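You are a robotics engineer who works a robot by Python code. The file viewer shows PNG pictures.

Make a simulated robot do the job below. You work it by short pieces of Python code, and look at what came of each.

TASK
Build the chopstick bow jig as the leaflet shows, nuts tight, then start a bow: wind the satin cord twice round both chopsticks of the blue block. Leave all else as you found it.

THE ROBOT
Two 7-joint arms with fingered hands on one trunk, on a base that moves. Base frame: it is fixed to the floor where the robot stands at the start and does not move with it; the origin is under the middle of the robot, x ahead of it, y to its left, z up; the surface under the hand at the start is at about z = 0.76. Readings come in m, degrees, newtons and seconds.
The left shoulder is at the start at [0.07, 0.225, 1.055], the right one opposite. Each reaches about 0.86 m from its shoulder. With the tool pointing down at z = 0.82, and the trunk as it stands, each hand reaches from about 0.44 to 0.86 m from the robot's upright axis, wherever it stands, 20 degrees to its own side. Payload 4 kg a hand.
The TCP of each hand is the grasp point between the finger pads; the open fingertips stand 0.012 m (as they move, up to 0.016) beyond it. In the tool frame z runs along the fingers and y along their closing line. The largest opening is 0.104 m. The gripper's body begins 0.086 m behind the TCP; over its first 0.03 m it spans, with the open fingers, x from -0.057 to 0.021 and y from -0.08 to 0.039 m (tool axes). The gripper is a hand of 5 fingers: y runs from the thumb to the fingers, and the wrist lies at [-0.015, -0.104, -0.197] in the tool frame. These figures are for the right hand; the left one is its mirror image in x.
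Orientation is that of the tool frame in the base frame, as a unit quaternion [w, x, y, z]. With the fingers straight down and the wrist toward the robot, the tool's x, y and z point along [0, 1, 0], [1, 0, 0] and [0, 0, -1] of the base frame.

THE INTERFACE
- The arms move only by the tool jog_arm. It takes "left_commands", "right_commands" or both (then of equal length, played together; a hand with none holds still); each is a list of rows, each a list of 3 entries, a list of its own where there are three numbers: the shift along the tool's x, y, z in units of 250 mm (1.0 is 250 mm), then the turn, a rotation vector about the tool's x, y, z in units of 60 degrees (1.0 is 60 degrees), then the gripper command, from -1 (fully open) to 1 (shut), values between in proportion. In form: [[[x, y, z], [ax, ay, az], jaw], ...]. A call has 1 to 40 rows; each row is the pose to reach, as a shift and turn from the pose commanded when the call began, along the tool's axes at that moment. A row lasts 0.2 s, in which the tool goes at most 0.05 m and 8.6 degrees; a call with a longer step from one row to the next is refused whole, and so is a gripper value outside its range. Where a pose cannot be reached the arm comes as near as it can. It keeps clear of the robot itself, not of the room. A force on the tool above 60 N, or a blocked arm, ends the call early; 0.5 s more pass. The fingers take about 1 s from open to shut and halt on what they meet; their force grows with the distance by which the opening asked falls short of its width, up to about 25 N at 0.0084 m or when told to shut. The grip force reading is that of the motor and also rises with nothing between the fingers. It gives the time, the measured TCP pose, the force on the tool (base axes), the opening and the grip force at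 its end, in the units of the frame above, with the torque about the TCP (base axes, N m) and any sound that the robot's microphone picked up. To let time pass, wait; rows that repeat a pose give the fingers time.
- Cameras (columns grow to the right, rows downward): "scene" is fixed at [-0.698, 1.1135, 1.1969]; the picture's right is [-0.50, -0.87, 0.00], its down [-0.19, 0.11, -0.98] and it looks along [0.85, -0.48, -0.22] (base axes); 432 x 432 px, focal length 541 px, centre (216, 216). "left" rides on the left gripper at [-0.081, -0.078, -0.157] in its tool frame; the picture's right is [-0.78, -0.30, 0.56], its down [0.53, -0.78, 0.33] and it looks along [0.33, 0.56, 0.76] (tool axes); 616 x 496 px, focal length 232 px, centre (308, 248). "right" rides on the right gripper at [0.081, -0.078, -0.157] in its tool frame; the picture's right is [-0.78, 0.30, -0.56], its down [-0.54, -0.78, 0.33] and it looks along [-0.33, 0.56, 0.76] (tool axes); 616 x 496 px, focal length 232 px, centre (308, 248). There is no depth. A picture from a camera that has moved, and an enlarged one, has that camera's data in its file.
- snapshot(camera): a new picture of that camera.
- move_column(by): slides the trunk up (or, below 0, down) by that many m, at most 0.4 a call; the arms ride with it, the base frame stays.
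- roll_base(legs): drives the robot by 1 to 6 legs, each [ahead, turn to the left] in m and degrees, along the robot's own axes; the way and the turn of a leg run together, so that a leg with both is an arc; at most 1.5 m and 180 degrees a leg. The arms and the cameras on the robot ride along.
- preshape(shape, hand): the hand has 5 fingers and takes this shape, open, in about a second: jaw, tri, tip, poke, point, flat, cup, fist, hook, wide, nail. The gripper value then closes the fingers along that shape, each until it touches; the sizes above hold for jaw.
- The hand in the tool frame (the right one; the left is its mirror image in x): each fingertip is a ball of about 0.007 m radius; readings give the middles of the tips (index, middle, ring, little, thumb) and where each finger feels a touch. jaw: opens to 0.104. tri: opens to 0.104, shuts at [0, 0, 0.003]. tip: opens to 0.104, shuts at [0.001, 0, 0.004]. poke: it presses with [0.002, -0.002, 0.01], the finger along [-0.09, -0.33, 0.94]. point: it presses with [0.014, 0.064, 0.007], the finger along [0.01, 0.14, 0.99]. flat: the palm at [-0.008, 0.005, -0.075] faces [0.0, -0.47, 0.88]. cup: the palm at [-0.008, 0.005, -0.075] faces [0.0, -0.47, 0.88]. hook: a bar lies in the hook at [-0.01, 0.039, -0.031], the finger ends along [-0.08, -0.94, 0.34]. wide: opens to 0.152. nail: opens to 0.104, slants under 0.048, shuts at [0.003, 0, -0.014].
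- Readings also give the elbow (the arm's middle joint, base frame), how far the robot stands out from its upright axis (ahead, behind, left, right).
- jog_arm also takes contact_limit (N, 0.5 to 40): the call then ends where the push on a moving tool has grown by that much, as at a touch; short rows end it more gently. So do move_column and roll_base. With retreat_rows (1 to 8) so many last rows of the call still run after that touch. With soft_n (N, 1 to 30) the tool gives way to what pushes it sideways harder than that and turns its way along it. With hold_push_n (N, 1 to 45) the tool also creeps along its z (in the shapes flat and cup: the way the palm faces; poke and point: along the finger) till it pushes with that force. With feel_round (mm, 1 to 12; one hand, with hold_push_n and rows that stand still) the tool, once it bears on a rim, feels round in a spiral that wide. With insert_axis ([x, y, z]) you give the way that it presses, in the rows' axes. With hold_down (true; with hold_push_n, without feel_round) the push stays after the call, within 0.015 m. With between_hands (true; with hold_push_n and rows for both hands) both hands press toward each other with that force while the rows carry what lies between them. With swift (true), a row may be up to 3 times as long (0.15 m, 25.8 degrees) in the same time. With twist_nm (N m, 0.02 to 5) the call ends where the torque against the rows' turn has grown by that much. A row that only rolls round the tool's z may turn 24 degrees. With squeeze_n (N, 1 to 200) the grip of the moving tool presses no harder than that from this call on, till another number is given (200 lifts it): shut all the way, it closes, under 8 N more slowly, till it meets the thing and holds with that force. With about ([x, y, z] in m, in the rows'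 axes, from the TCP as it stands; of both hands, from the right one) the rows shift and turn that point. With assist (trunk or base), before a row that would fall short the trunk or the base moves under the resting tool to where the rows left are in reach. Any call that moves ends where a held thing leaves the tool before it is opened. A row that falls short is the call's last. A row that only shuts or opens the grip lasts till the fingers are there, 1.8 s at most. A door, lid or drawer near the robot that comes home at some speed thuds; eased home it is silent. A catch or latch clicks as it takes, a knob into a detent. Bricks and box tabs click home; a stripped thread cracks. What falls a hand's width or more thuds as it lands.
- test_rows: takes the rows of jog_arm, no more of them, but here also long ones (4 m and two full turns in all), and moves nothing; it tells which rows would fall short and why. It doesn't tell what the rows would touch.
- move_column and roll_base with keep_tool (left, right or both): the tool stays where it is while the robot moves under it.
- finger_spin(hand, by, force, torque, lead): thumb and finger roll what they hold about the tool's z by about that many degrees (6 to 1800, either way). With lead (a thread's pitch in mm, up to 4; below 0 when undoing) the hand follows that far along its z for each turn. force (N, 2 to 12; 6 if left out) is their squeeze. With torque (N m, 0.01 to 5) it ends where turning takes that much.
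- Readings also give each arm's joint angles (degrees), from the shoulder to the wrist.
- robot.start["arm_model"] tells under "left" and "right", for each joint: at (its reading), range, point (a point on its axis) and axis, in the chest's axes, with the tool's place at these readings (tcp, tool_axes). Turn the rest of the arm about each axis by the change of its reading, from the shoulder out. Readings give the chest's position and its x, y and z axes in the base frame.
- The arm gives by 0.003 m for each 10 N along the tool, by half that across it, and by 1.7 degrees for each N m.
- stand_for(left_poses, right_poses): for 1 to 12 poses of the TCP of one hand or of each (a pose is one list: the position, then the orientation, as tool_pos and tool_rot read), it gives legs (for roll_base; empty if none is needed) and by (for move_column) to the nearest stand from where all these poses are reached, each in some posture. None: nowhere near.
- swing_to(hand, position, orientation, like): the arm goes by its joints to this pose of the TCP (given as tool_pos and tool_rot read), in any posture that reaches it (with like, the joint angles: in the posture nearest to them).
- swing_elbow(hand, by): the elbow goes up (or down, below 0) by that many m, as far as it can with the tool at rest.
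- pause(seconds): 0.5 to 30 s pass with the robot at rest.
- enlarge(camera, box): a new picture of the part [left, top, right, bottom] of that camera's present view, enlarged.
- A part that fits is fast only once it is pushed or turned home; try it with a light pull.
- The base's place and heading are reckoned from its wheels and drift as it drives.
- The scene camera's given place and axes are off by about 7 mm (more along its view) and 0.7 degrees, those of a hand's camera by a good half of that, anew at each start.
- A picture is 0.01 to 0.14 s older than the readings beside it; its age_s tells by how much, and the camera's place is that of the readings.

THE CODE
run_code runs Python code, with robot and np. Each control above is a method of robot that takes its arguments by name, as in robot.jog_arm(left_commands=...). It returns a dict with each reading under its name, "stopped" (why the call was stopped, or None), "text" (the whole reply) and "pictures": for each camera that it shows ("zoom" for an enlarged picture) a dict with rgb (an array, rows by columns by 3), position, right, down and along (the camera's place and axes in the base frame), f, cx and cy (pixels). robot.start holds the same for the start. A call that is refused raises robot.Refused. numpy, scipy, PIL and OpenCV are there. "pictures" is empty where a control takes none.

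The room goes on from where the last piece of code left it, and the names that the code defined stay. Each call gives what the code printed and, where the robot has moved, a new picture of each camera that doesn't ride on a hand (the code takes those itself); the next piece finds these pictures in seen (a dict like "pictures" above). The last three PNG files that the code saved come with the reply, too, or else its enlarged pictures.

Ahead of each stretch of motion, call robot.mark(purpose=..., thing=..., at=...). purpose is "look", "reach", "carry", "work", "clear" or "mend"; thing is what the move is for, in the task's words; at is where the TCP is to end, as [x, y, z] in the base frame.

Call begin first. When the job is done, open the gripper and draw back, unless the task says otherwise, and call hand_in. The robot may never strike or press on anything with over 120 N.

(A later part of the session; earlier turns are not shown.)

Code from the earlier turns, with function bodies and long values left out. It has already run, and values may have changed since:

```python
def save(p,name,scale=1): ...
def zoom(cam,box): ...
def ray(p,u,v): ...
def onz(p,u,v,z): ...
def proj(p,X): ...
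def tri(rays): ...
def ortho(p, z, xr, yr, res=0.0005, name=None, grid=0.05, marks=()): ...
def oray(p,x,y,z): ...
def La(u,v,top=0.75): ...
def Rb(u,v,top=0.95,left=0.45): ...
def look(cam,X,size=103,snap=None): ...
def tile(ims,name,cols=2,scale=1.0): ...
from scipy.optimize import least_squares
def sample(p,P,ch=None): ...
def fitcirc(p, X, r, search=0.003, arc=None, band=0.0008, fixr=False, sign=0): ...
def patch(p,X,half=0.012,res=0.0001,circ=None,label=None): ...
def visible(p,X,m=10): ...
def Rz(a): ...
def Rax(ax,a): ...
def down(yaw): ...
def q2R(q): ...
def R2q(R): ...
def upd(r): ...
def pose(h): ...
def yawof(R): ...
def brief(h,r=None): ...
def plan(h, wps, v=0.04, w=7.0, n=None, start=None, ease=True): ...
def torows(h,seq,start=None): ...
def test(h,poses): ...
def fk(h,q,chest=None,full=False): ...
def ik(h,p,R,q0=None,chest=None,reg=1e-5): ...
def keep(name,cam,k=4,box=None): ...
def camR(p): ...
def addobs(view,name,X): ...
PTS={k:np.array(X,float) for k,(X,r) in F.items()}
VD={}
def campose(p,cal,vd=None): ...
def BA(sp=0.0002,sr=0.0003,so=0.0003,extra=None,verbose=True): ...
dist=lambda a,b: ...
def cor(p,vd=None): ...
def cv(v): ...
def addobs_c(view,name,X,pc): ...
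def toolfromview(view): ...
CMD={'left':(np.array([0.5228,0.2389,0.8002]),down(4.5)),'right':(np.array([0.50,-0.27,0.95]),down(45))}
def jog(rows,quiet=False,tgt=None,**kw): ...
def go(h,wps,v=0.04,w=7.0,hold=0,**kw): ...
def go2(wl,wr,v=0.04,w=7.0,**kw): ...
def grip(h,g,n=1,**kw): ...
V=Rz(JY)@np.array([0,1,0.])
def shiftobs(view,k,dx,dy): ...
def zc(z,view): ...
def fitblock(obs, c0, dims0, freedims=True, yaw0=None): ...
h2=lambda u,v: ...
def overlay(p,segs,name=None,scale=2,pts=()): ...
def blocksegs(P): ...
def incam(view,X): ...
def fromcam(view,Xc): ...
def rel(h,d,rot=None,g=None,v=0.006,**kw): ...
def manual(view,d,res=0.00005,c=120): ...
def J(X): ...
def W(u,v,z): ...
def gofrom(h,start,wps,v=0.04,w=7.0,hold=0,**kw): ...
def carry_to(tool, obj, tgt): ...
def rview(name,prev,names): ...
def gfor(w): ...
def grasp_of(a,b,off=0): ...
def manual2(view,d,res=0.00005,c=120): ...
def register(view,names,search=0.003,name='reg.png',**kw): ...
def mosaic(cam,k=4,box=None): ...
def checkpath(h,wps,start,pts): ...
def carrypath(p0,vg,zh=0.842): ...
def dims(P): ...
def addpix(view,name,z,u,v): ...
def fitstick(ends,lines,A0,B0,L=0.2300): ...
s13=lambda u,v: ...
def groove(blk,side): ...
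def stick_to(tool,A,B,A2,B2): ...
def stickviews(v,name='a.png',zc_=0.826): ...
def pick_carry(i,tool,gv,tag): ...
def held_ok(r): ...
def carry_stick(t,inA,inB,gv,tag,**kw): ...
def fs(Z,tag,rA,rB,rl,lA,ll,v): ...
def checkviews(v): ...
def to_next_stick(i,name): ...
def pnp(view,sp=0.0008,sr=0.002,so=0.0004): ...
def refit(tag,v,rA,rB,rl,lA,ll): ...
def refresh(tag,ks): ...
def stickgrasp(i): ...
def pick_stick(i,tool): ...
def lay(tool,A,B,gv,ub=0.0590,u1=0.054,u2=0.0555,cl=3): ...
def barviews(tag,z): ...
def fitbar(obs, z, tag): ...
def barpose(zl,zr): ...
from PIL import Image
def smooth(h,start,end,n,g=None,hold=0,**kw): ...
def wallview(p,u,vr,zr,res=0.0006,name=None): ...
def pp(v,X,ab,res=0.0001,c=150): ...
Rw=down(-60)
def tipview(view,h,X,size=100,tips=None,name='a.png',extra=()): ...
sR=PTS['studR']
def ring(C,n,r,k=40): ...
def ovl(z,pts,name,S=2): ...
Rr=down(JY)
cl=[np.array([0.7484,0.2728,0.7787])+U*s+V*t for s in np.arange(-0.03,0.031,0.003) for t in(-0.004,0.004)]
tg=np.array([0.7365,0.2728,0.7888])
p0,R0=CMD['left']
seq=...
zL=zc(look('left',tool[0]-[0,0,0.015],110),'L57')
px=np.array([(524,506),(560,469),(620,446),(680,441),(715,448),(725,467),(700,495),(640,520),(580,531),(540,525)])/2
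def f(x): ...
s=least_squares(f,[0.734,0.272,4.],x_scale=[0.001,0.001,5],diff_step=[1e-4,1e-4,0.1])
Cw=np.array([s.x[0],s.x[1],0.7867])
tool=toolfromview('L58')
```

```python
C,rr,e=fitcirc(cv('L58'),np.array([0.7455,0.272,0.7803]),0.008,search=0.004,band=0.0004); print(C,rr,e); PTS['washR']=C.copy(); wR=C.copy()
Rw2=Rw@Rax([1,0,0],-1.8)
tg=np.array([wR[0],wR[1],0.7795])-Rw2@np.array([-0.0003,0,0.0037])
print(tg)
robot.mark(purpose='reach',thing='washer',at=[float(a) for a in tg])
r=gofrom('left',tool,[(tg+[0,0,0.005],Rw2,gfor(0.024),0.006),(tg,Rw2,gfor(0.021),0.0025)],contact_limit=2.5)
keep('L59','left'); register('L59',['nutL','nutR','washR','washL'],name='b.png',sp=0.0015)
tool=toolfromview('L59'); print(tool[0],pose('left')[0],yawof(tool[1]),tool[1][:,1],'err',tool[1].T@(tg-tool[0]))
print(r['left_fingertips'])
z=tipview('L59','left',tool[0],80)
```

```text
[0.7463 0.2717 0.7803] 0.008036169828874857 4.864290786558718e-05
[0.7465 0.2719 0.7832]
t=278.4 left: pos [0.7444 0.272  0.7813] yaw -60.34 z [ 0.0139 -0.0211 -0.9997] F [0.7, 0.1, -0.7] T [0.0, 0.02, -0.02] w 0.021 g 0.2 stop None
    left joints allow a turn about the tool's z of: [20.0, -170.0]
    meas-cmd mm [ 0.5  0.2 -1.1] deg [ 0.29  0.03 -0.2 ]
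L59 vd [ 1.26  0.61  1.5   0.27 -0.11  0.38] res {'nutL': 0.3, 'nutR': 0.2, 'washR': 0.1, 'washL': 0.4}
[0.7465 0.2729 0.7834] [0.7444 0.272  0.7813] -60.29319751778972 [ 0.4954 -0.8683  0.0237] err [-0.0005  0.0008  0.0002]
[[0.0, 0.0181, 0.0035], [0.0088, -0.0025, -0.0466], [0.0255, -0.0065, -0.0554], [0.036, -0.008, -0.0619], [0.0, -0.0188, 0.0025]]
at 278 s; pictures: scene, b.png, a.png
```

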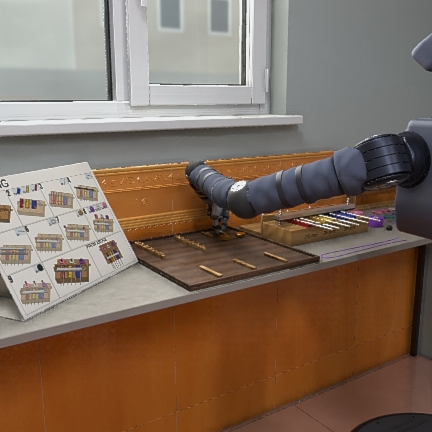

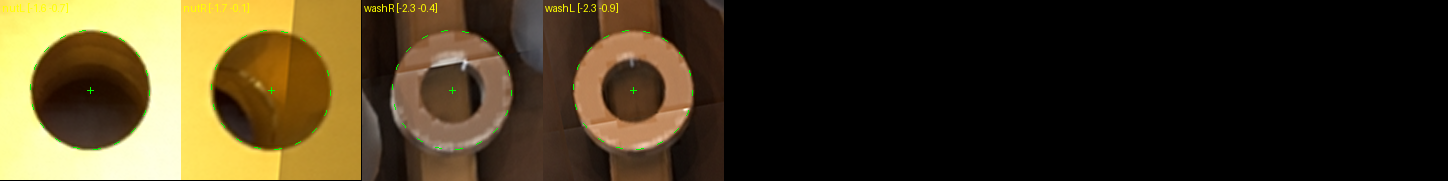

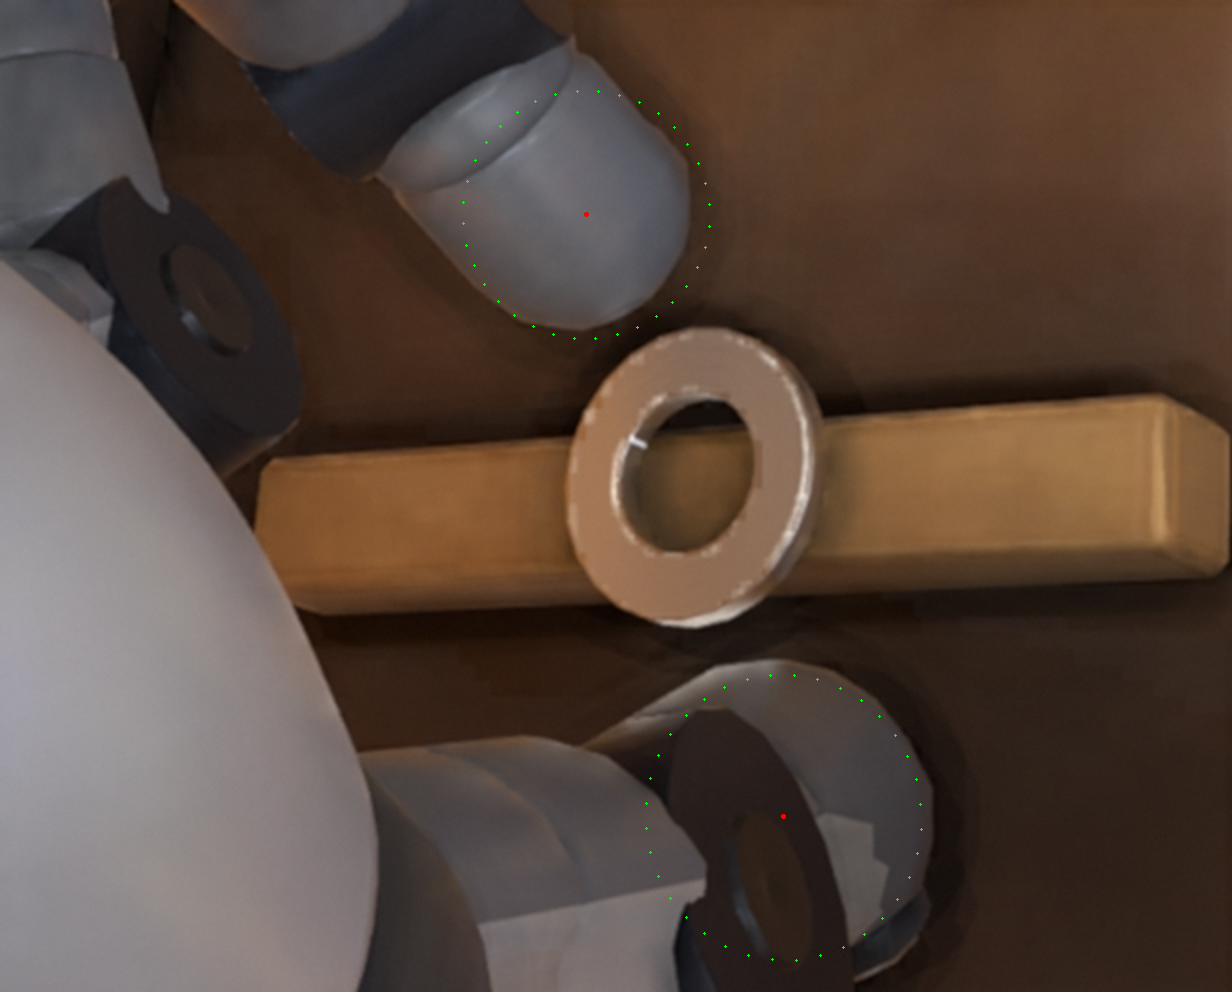

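```python
r=grip('left',1.0,n=1,squeeze_n=1)
print(r.get('left_touch'),r['left_fingertips'])
z0=look('left',tool[0],70)
robot.mark(purpose='carry',thing='washer',at=[float(sR[0]),float(sR[1]),0.857])
if r.get('left_touch') and r['left_touch'][0] and r['left_touch'][4]:
    r=rel('left',[0,0,0.012],v=0.006)
    print(r.get('left_touch'),r['left_fingertips'])
z1=look('left',pose('left')[0],70)
tile([Image.fromarray(z0['rgb']),Image.fromarray(z1['rgb'])],'a.png',2)
```

```text
t=279.3 left: pos [0.7445 0.272  0.7814] yaw -60.34 z [ 0.0139 -0.0211 -0.9997] F [0.1, -0.8, 1.2] T [0.03, -0.01, -0.02] w 0.0143 g 0.7 stop None
    left_mean force: [-0.27, 0.15, 0.22] | left_touch: [[-0.0016, 0.0068, 0.0044], -, -, -, [0.0012, -0.0085, 0.0034]] | right_mean force: [-0.1, -0.12, 0.06] | left joints allow a turn about the tool's z of: [20.0, -170.0]
    meas-cmd mm [ 0.6  0.2 -1. ] deg [ 0.29  0.03 -0.2 ]
[[-0.0016, 0.0068, 0.0044], None, None, None, [0.0012, -0.0085, 0.0034]] [[-0.0013, 0.0133, 0.0046], [0.0087, -0.004, -0.0479], [0.025, -0.0064, -0.0562], [0.036, -0.008, -0.0619], [0.0001, -0.015, 0.0033]]
t=280.4 left: pos [0.7457 0.2715 0.7932] yaw -60.21 z [ 0.0158 -0.0206 -0.9997] F [-0.5, 0.8, 0.0] T [-0.02, 0.01, 0.0] w 0.0129 g 0.4 stop None
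    left_touch: [[-0.0013, 0.007, 0.0045], -, -, -, [0.0011, -0.0082, 0.0037]] | left joints allow a turn about the tool's z of: [20.0, -170.0]
    meas-cmd mm [ 1.8 -0.3 -1.2] deg [ 0.32 -0.08 -0.05]
[[-0.0013, 0.007, 0.0045], None, None, None, [0.0011, -0.0082, 0.0037]] [[-0.0013, 0.0133, 0.0046], [0.0084, -0.004, -0.049], [0.0251, -0.0072, -0.0568], [0.0359, -0.0072, -0.0629], [0.0001, -0.015, 0.0033]]
at 280 s; pictures: scene, a.png
```

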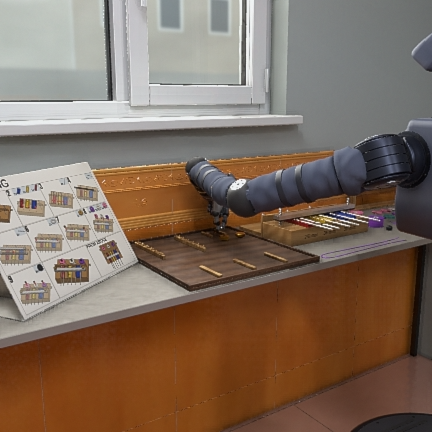

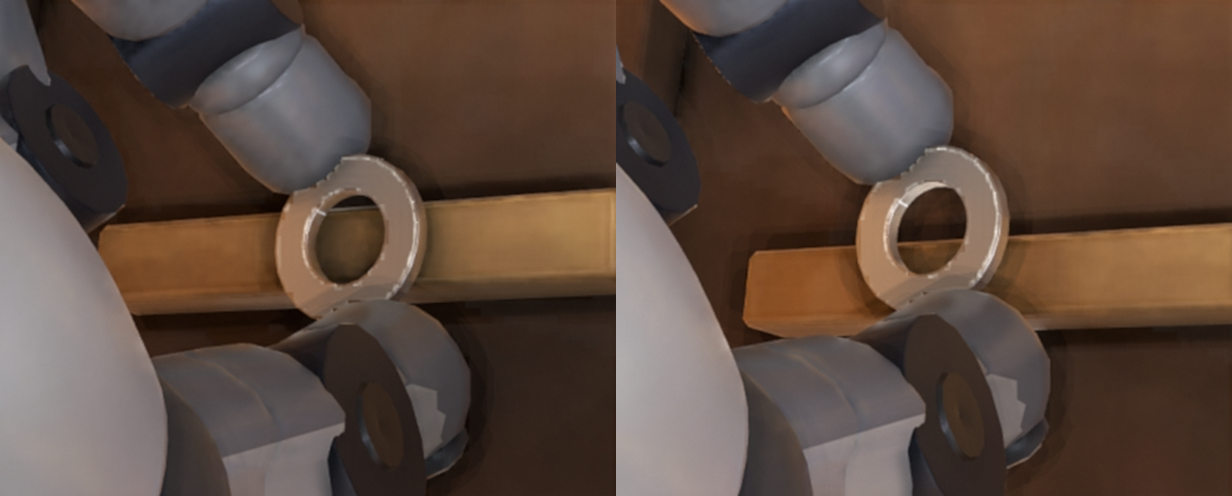

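```python
z0c=zc(z0,'L59')
C,rr,e=fitcirc(z0c,wR,0.0043,search=0.002,band=0.0003); print(C,rr,e)
wt=tool[1].T@(C-tool[0]); print('washer top in tool',wt)
sL=PTS['studL']
robot.mark(purpose='carry',thing='washer',at=[float(sL[0]),float(sL[1]),0.857])
Rc=tool[1]; start=(tool[0]+[0,0,0.012],tool[1])
hov=sL+[0,0,0.009]-Rc@wt
r=gofrom('left',start,[(start[0]+[-0.015,-0.012,0.055],None,None,0.025),(sL+[0.03,0.028,0.035],None,None,0.035),(hov,None,None,0.016)])
print(r.get('left_touch'))
keep('L60','left'); register('L60',['rHn','rHf','yHn','yHf','bHn','bHf','studR','pinL','pinM'],name='b.png',sp=0.0015)
tool=toolfromview('L60'); print(tool[0],pose('left')[0],yawof(tool[1]),tool[1][:,2])
zL=zc(look('left',tool[0]-[0,0,0.008],70),'L60')
Cw=tool[0]+tool[1]@wt; print('washer-stud',Cw-sL)
ovl(zL,np.vstack([ring(Cw,[0,0,1],0.008),ring(Cw,[0,0,1],0.0043),ring(sL,[0,0,1],0.003,20)]),'a.png')
```

```text
[0.7466 0.2719 0.7803] 0.004401921126413461 4.65715188678233e-05
washer top in tool [-0.0004  0.0008  0.0031]
t=283.0 left: pos [0.6069 0.1429 0.876 ] yaw -60.31 z [ 0.0116 -0.028  -0.9995] F [0.0, -0.4, 0.0] T [0.0, 0.0, 0.01] w 0.0129 g 0.3 stop None
    left_touch: [[-0.0012, 0.0065, 0.0046], -, -, -, [0.001, -0.0089, 0.0026]] | left joints allow a turn about the tool's z of: [160.0, -190.0]
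    meas-cmd mm [ 1.6  1.  -0.7] deg [-0.1   0.16 -0.17]
[[-0.0012, 0.0065, 0.0046], None, None, None, [0.001, -0.0089, 0.0026]]
L60 vd [ 1.97  0.72 -0.09  1.05 -0.32 -0.16] res {'rHn': 0.5, 'yHn': 0.6, 'yHf': 0.2, 'bHn': 0.2}
[0.6082 0.1421 0.8768] [0.6069 0.1429 0.876 ] -60.26109460200116 [ 0.0108 -0.0275 -0.9996]
washer-stud [ 0.0006 -0.0007  0.009 ]
at 283 s; pictures: scene, b.png, a.png
```

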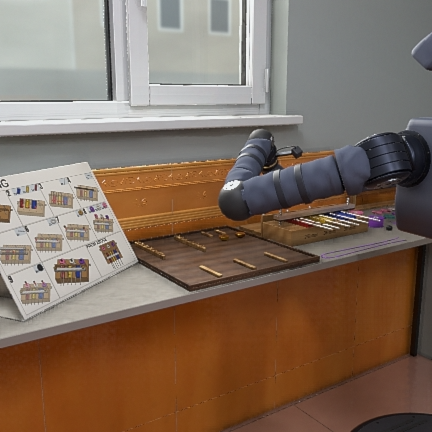

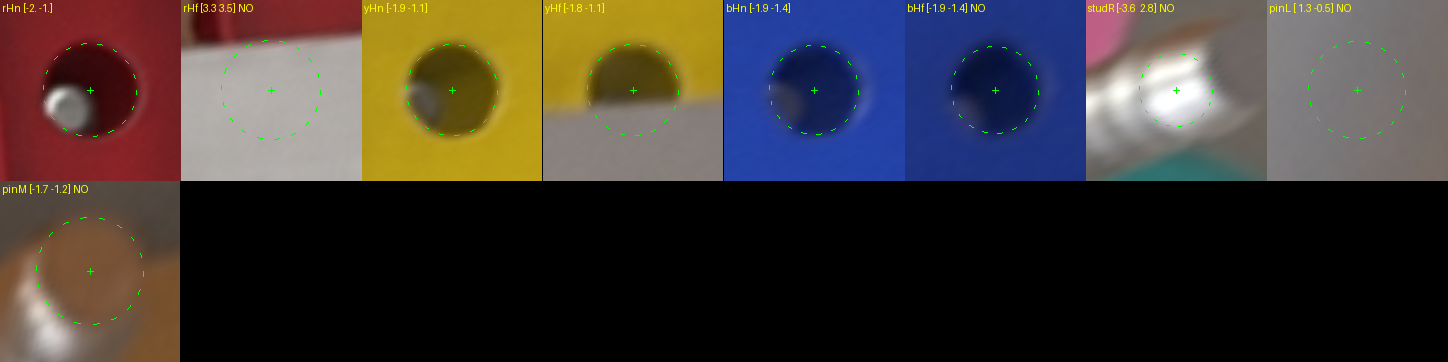

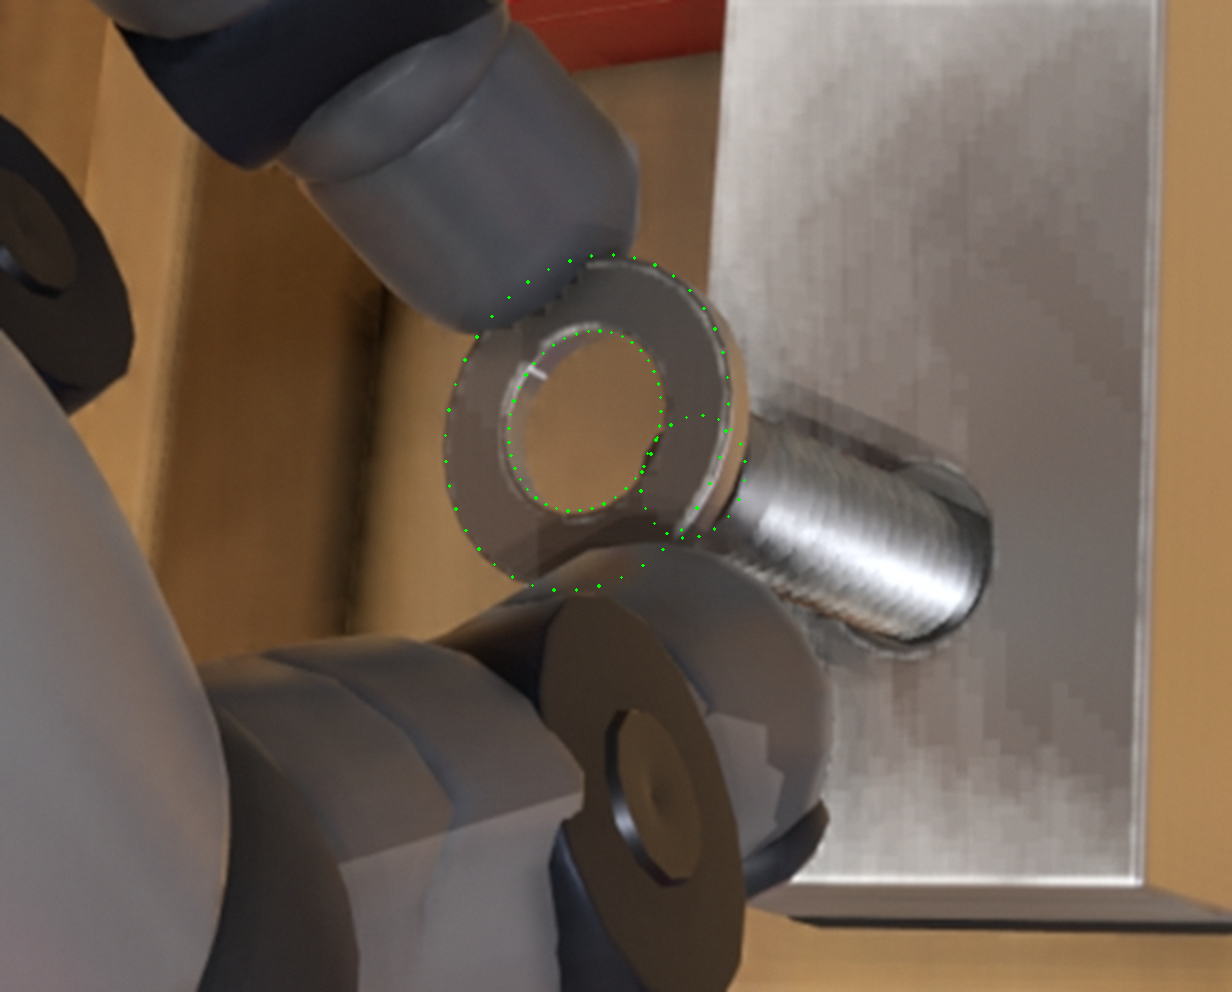

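```python
def washcheck(tag,stud,lm,wt):
    global tool
    keep('L'+tag,'left'); register('L'+tag,lm,name=None,sp=0.0015)
    tool=toolfromview('L'+tag); Cw=tool[0]+tool[1]@wt; print('washer-stud',np.round((Cw-stud)*1000,2))
    zL=zc(look('left',Cw,60),'L'+tag)
    a=ovl(zL,np.vstack([ring(Cw,[0,0,1],0.008),ring(Cw,[0,0,1],0.0043),ring(stud,[0,0,1],0.003,20)]),'a.png')
    return Cw
tgt=sL+[0,0,0.0028]-tool[1]@wt
r=gofrom('left',tool,[(tgt,None,None,0.003)])
Cw=washcheck('61',sL,['rHn','yHn','bHn','bHf'],wt)
keep('R61','right'); VD['R61']=np.zeros(6); register('R61',['studR','spV','spP','rHn','yHn','bHn'],name=None,sp=0.002,sr=0.002)
zR=zc(look('right',Cw,40),'R61'); ovl(zR,np.vstack([ring(Cw,[0,0,1],0.008),ring(sL,[0,0,1],0.003,20)]),'b.png')
```

```text
t=284.1 left: pos [0.6055 0.1441 0.8687] yaw -60.31 z [ 0.0096 -0.0285 -0.9995] F [0.1, -0.2, 0.0] T [-0.03, 0.03, 0.04] w 0.0129 g 0.9 stop None
    left_touch: [[-0.0008, 0.0073, 0.004], -, -, -, [0.0003, -0.0078, 0.0024]] | left joints allow a turn about the tool's z of: [160.0, -190.0]
    meas-cmd mm [ 0.8  1.6 -1.9] deg [-0.13  0.27 -0.17]
L61 vd [ 1.64 -0.44  1.24  0.2  -0.72 -0.55] res {'rHn': 0.4, 'yHn': 0.5, 'bHn': 0.2}
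washer-stud [-0.23  0.47  2.71]
R61 vd [-0.42 -1.17  0.17 -0.22  0.37 -1.84] res {'studR': 0.4, 'spV': 0.6, 'spP': 0.6, 'rHn': 0.9, 'yHn': 0.1, 'bHn': 1.2}
at 284 s; pictures: scene, a.png, b.png
```

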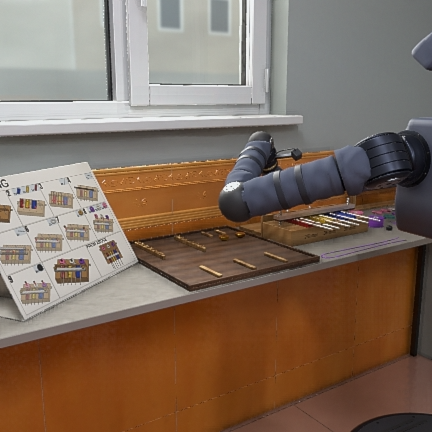

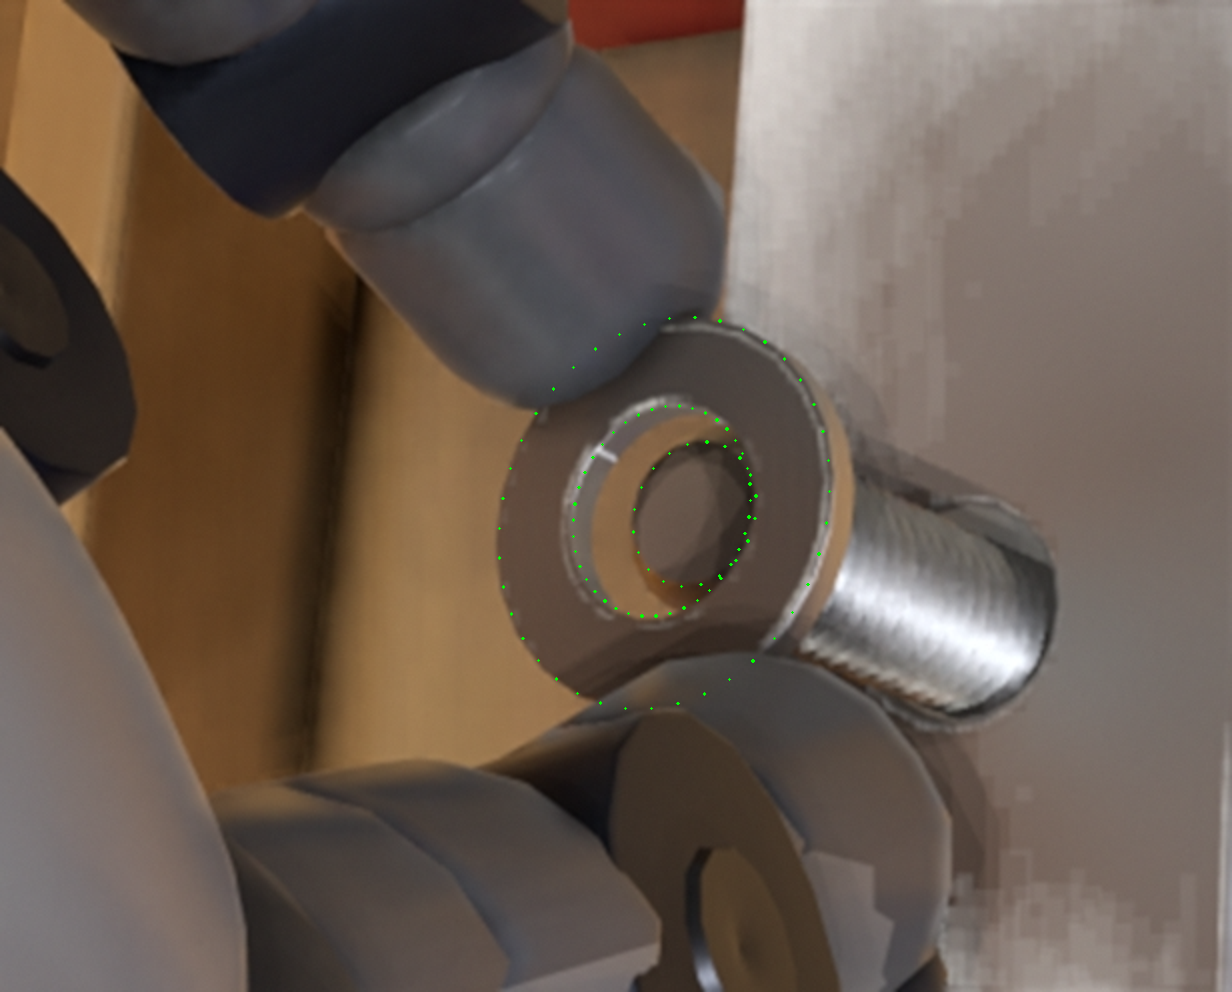

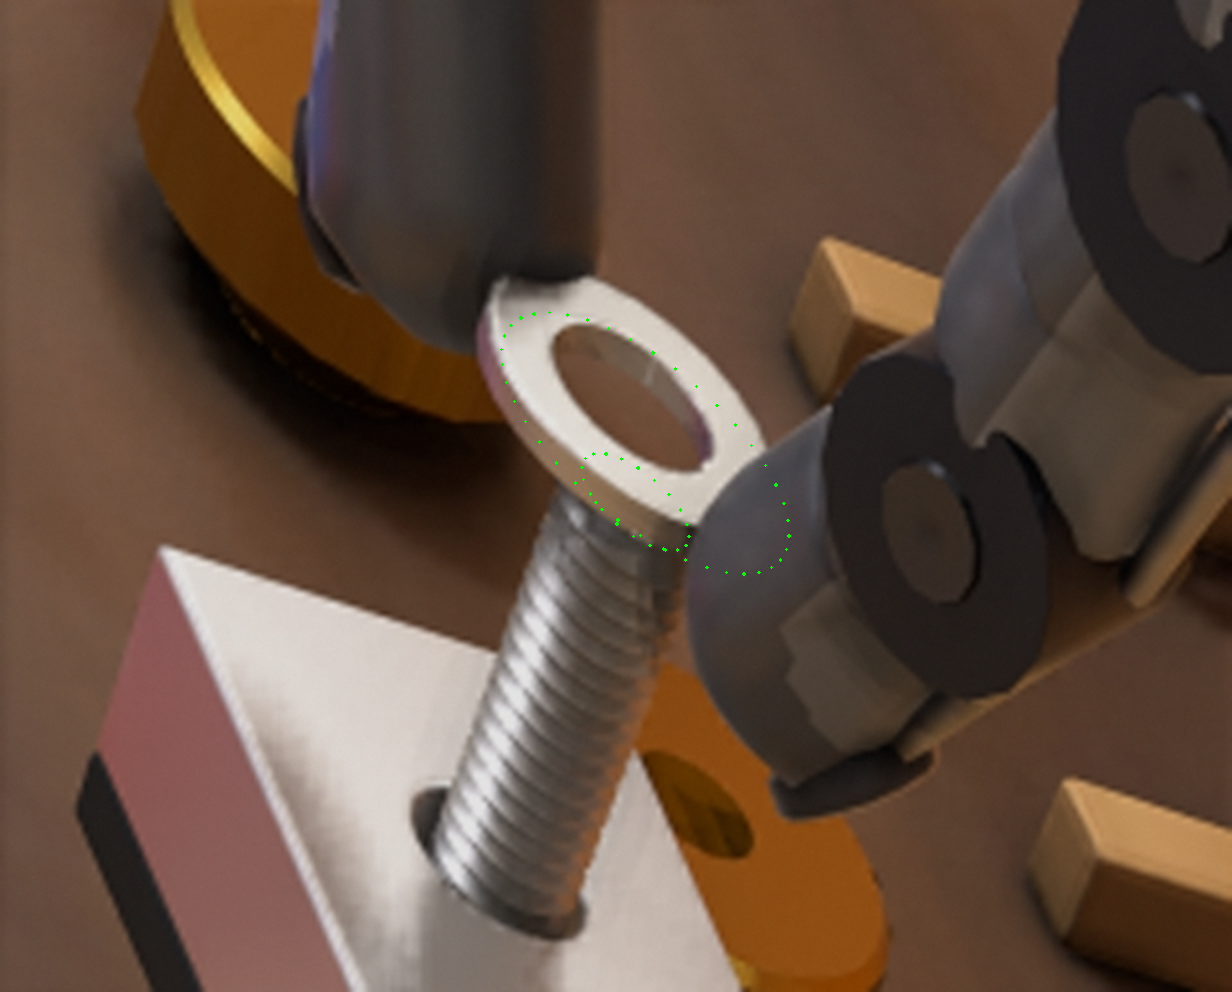

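```python
zL=zc(look('left',Cw,60),'L61')
X,e=tri([ray(zL,663/2,510/2),ray(zR,633/2,397/2)]); print('washer-stud',np.round((X-sL)*1000,2),e)
# stud foot (bar hole centre) from both
X2,e=tri([ray(zL,965/2,612/2),ray(zR,500/2,864/2)]); print('bar hole-stud',np.round((X2-sL)*1000,2),e)
ovl(zR,np.vstack([ring(X,[0,0,1],0.008),ring(sL-[0,0,0.001],[0,0,1],0.004,30),ring(sL-[0,0,0.0203],[0,0,1],0.004,30)]),'b.png')
ovl(zL,np.vstack([ring(X,[0,0,1],0.008),ring(sL,[0,0,1],0.003,30),ring(sL-[0,0,0.0203],[0,0,1],0.004,30)]),'a.png')
```

```text
washer-stud [-1.57  0.83  4.44] [2.1221168616572428e-05, 2.1221168616506756e-05]
bar hole-stud [ -0.69  -0.41 -20.55] [0.00014863336914918289, 0.00014863336914919161]
at 284 s; pictures: b.png, a.png
```

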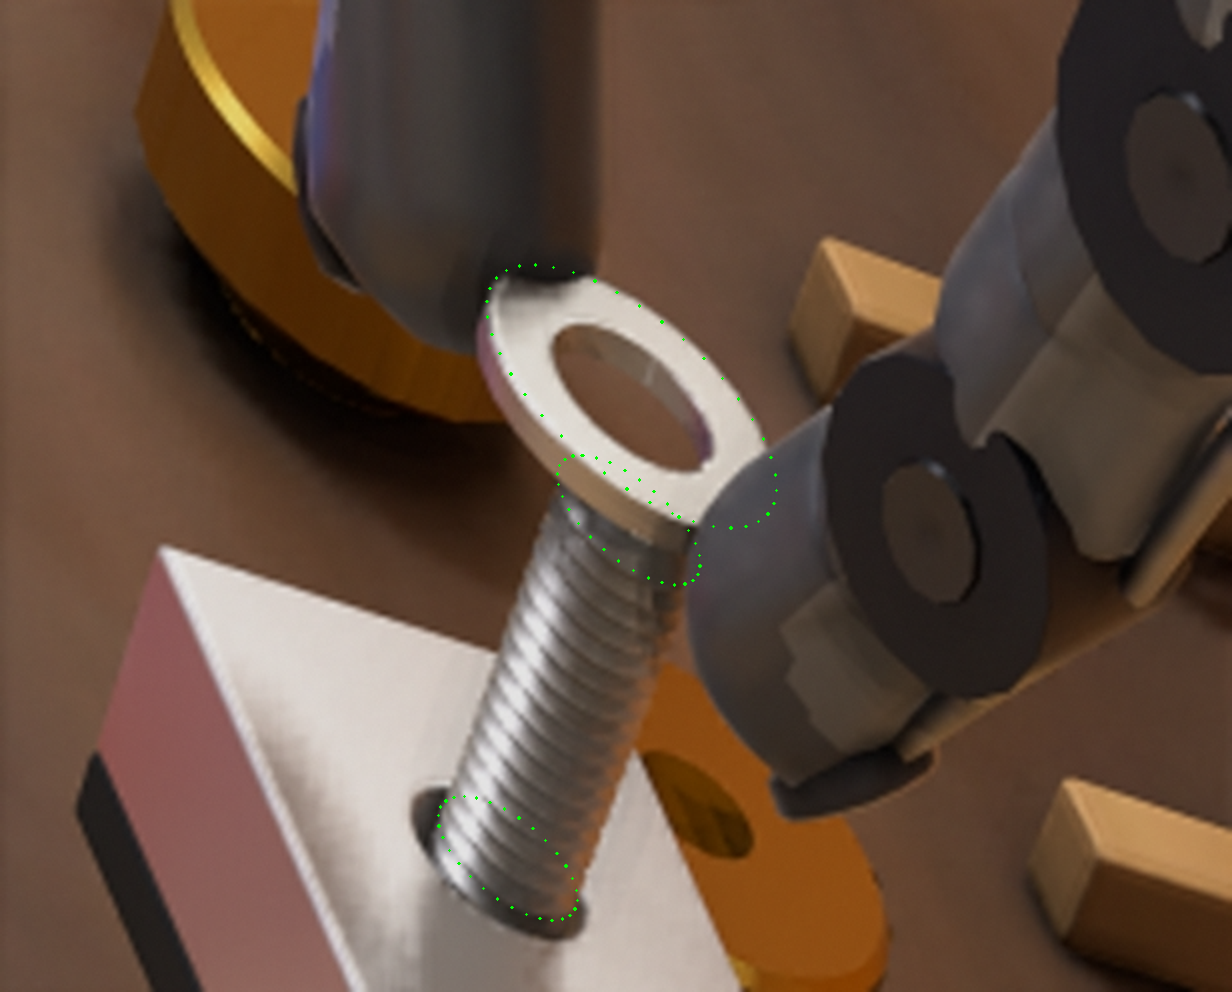

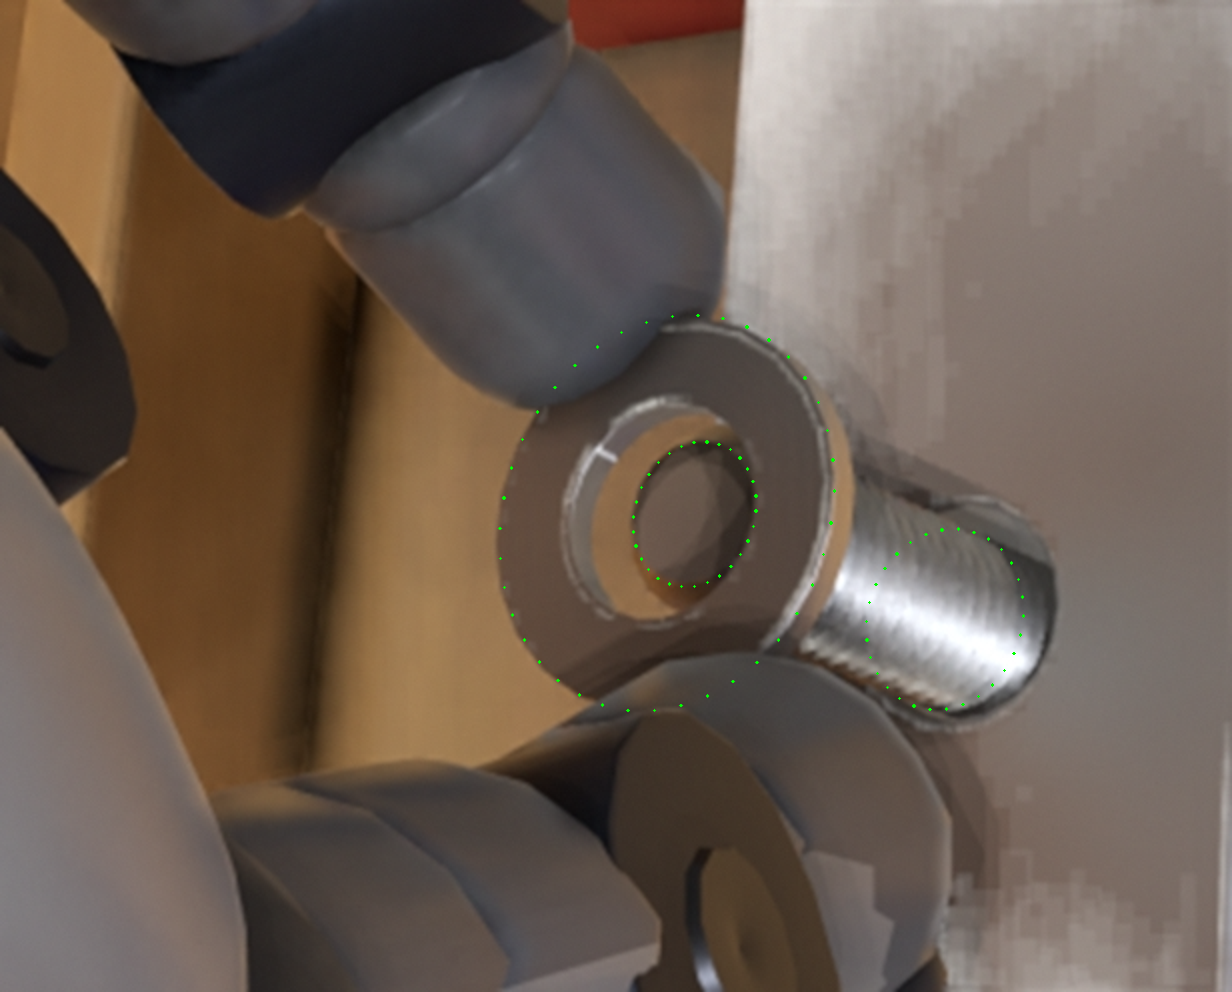

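```python
off=np.array([-0.0014,0.0008,0.0042]); wt=tool[1].T@(sL+off-tool[0]); print(wt)
a=sL+[0,0,0.0024]-tool[1]@wt
r=gofrom('left',tool,[(a,None,None,0.0015),(a-[0,0,0.005],None,None,0.0015)])
print(r.get('left_touch'))
Cw=washcheck('62',sL,['rHn','yHn','bHn','bHf'],wt)
zR=zc(look('right',Cw,40),'R61'); ovl(zR,np.vstack([ring(Cw,[0,0,1],0.008),ring(sL,[0,0,1],0.003,20)]),'b.png')
```

```text
[-0.0013  0.      0.0016]
t=285.6 left: pos [0.6069 0.143  0.862 ] yaw -60.31 z [ 0.0116 -0.028  -0.9995] F [0.8, -0.5, -0.3] T [-0.01, 0.01, 0.01] w 0.0128 g 1.2 stop None
    left_touch: [[-0.0005, 0.0071, 0.0046], -, -, -, [0.0005, -0.0087, 0.0028]] | left joints allow a turn about the tool's z of: [160.0, -170.0]
    meas-cmd mm [ 0.8  1.2 -1.8] deg [-0.1   0.16 -0.17]
[[-0.0005, 0.0071, 0.0046], None, None, None, [0.0005, -0.0087, 0.0028]]
L62 vd [ 1.82  0.52  0.29  0.56 -0.61 -0.25] res {'rHn': 0.2, 'yHn': 0.1, 'bHn': 0.2}
washer-stud [-0.54  0.19 -2.  ]
at 286 s; pictures: scene, a.png, b.png
```

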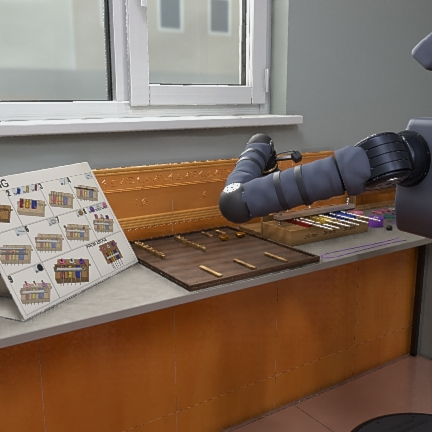

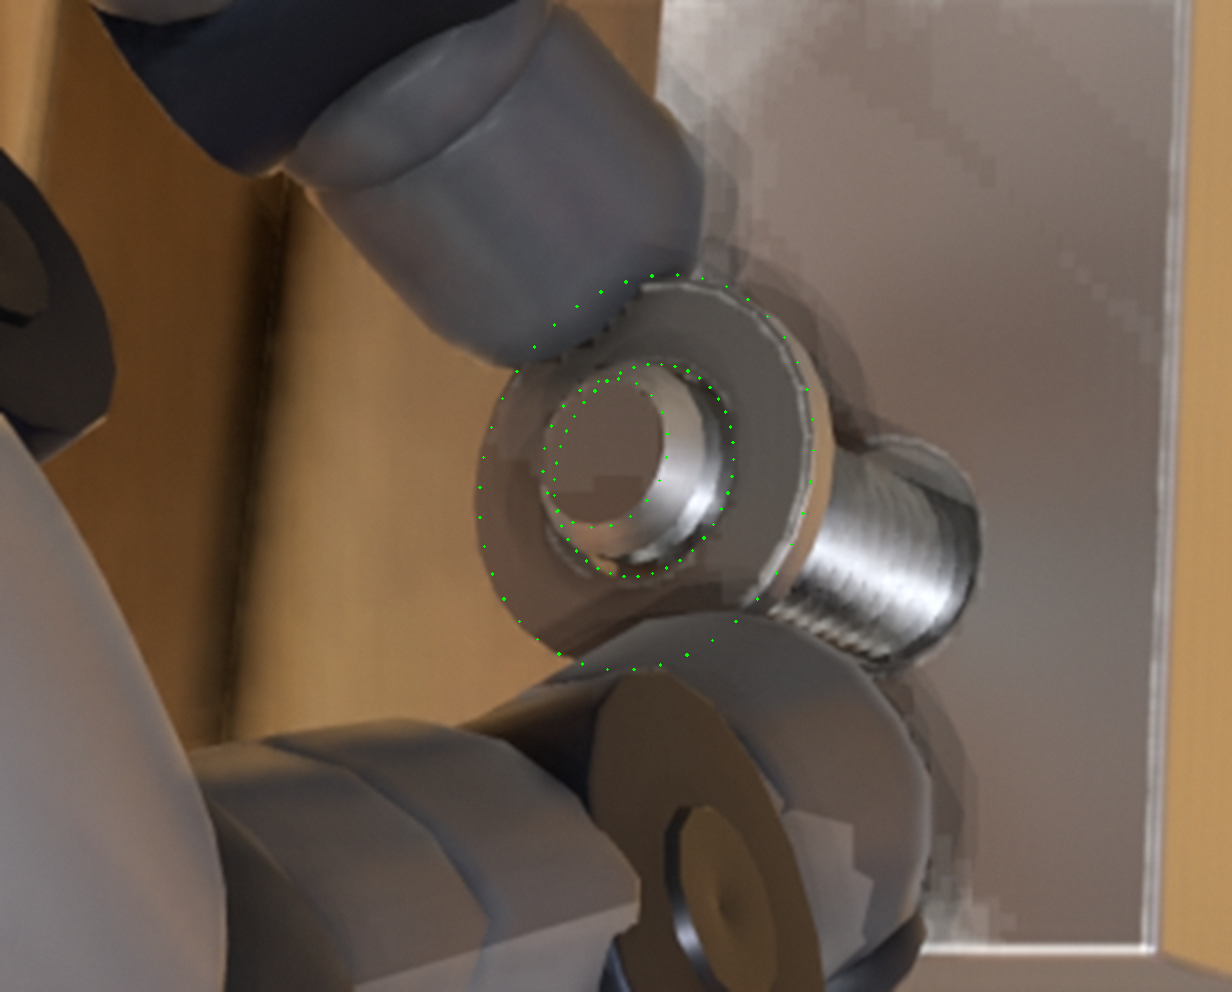

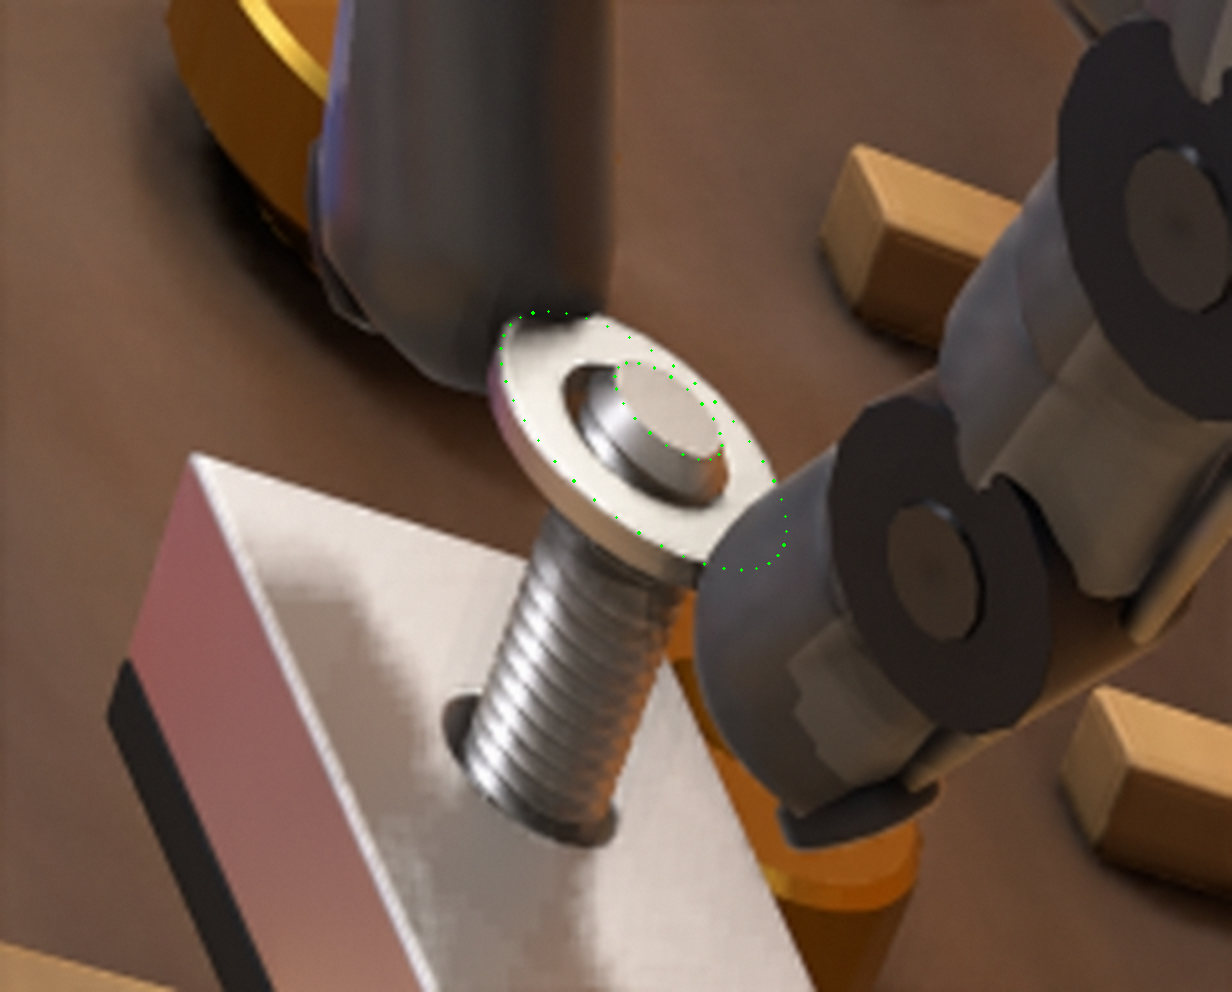

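```python
r=gofrom('left',tool,[(tool[0]+[0.0004,-0.0002,-0.008],None,None,0.003)],contact_limit=2.5)
p0,R0=CMD['left']
robot.mark(purpose='clear',thing='washer',at=[float(a) for a in p0+[0,0,0.03]])
r=grip('left',gfor(0.026),n=1)
zR=zc(look('right',sL-[0,0,0.012],50),'R61'); ovl(zR,[],'b.png')
wL=PTS['washL'].copy()
robot.mark(purpose='reach',thing='washer',at=[float(a) for a in wL+[0,0,0.003]])
tgL=np.array([wL[0],wL[1],0.7795])-Rw2@np.array([-0.0003,-0.0005,0.0037])
r=go('left',[(p0+[0,0,0.026],None,None,0.012),(np.array([0.66,0.21,0.885]),Rw2,None,0.035),(tgL+[-0.012,-0.012,0.055],Rw2,None,0.035),(tgL+[0,0,0.017],Rw2,gfor(0.026),0.016)])
keep('L63','left'); register('L63',['nutL','nutR','washL','pinL','rHf'],name='c.png',sp=0.0015)
tool=toolfromview('L63'); print(tool[0],pose('left')[0],yawof(tool[1]),tool[1][:,1],'err',tool[1].T@(tgL-tool[0]))
z=tipview('L63','left',tool[0]-[0,0,0.01],100)
```

```text
t=286.7 left: pos [0.6074 0.1419 0.8549] yaw -60.31 z [ 0.0096 -0.0285 -0.9995] F [-0.5, -0.1, 0.3] T [0.02, -0.01, -0.02] w 0.0128 g 1.0 stop None
    left_touch: [[-0.0007, 0.0061, 0.0041], -, -, -, [0.0003, -0.0079, 0.0031]] | left joints allow a turn about the tool's z of: [160.0, -170.0]
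    meas-cmd mm [ 0.9  0.3 -0.9] deg [-0.13  0.27 -0.17]
t=287.9 left: pos [0.6073 0.1419 0.8551] yaw -60.31 z [ 0.0096 -0.0285 -0.9995] F [0.4, -0.1, 0.4] T [0.01, -0.02, -0.01] w 0.0254 g 0.1 stop None
    left_mean force: [0.02, 0.19, -0.08] | right_mean force: [-0.05, -0.32, -0.05] | left joints allow a turn about the tool's z of: [160.0, -170.0]
    meas-cmd mm [ 0.8  0.3 -0.7] deg [-0.13  0.27 -0.17]
t=291.0 left: pos [0.7467 0.3226 0.799 ] yaw -60.31 z [ 0.0096 -0.0285 -0.9995] F [0.2, 0.4, 0.1] T [0.02, 0.01, 0.0] w 0.026 g 0.1 stop None
    left joints allow a turn about the tool's z of: [20.0, -170.0]
    meas-cmd mm [ 1.6  0.1 -1.2] deg [-0.07  0.34 -0.32]
L63 vd [ 0.63 -0.34 -0.61  0.43  0.04 -0.46] res {'nutL': 0.5, 'nutR': 0.4, 'washL': 0.2}
[0.7477 0.3233 0.7999] [0.7467 0.3226 0.799 ] -60.242854950499066 [ 0.4961 -0.8678  0.0294] err [-0.0026 -0.0011  0.0167]
at 291 s; pictures: scene, b.png, c.png, a.png
```

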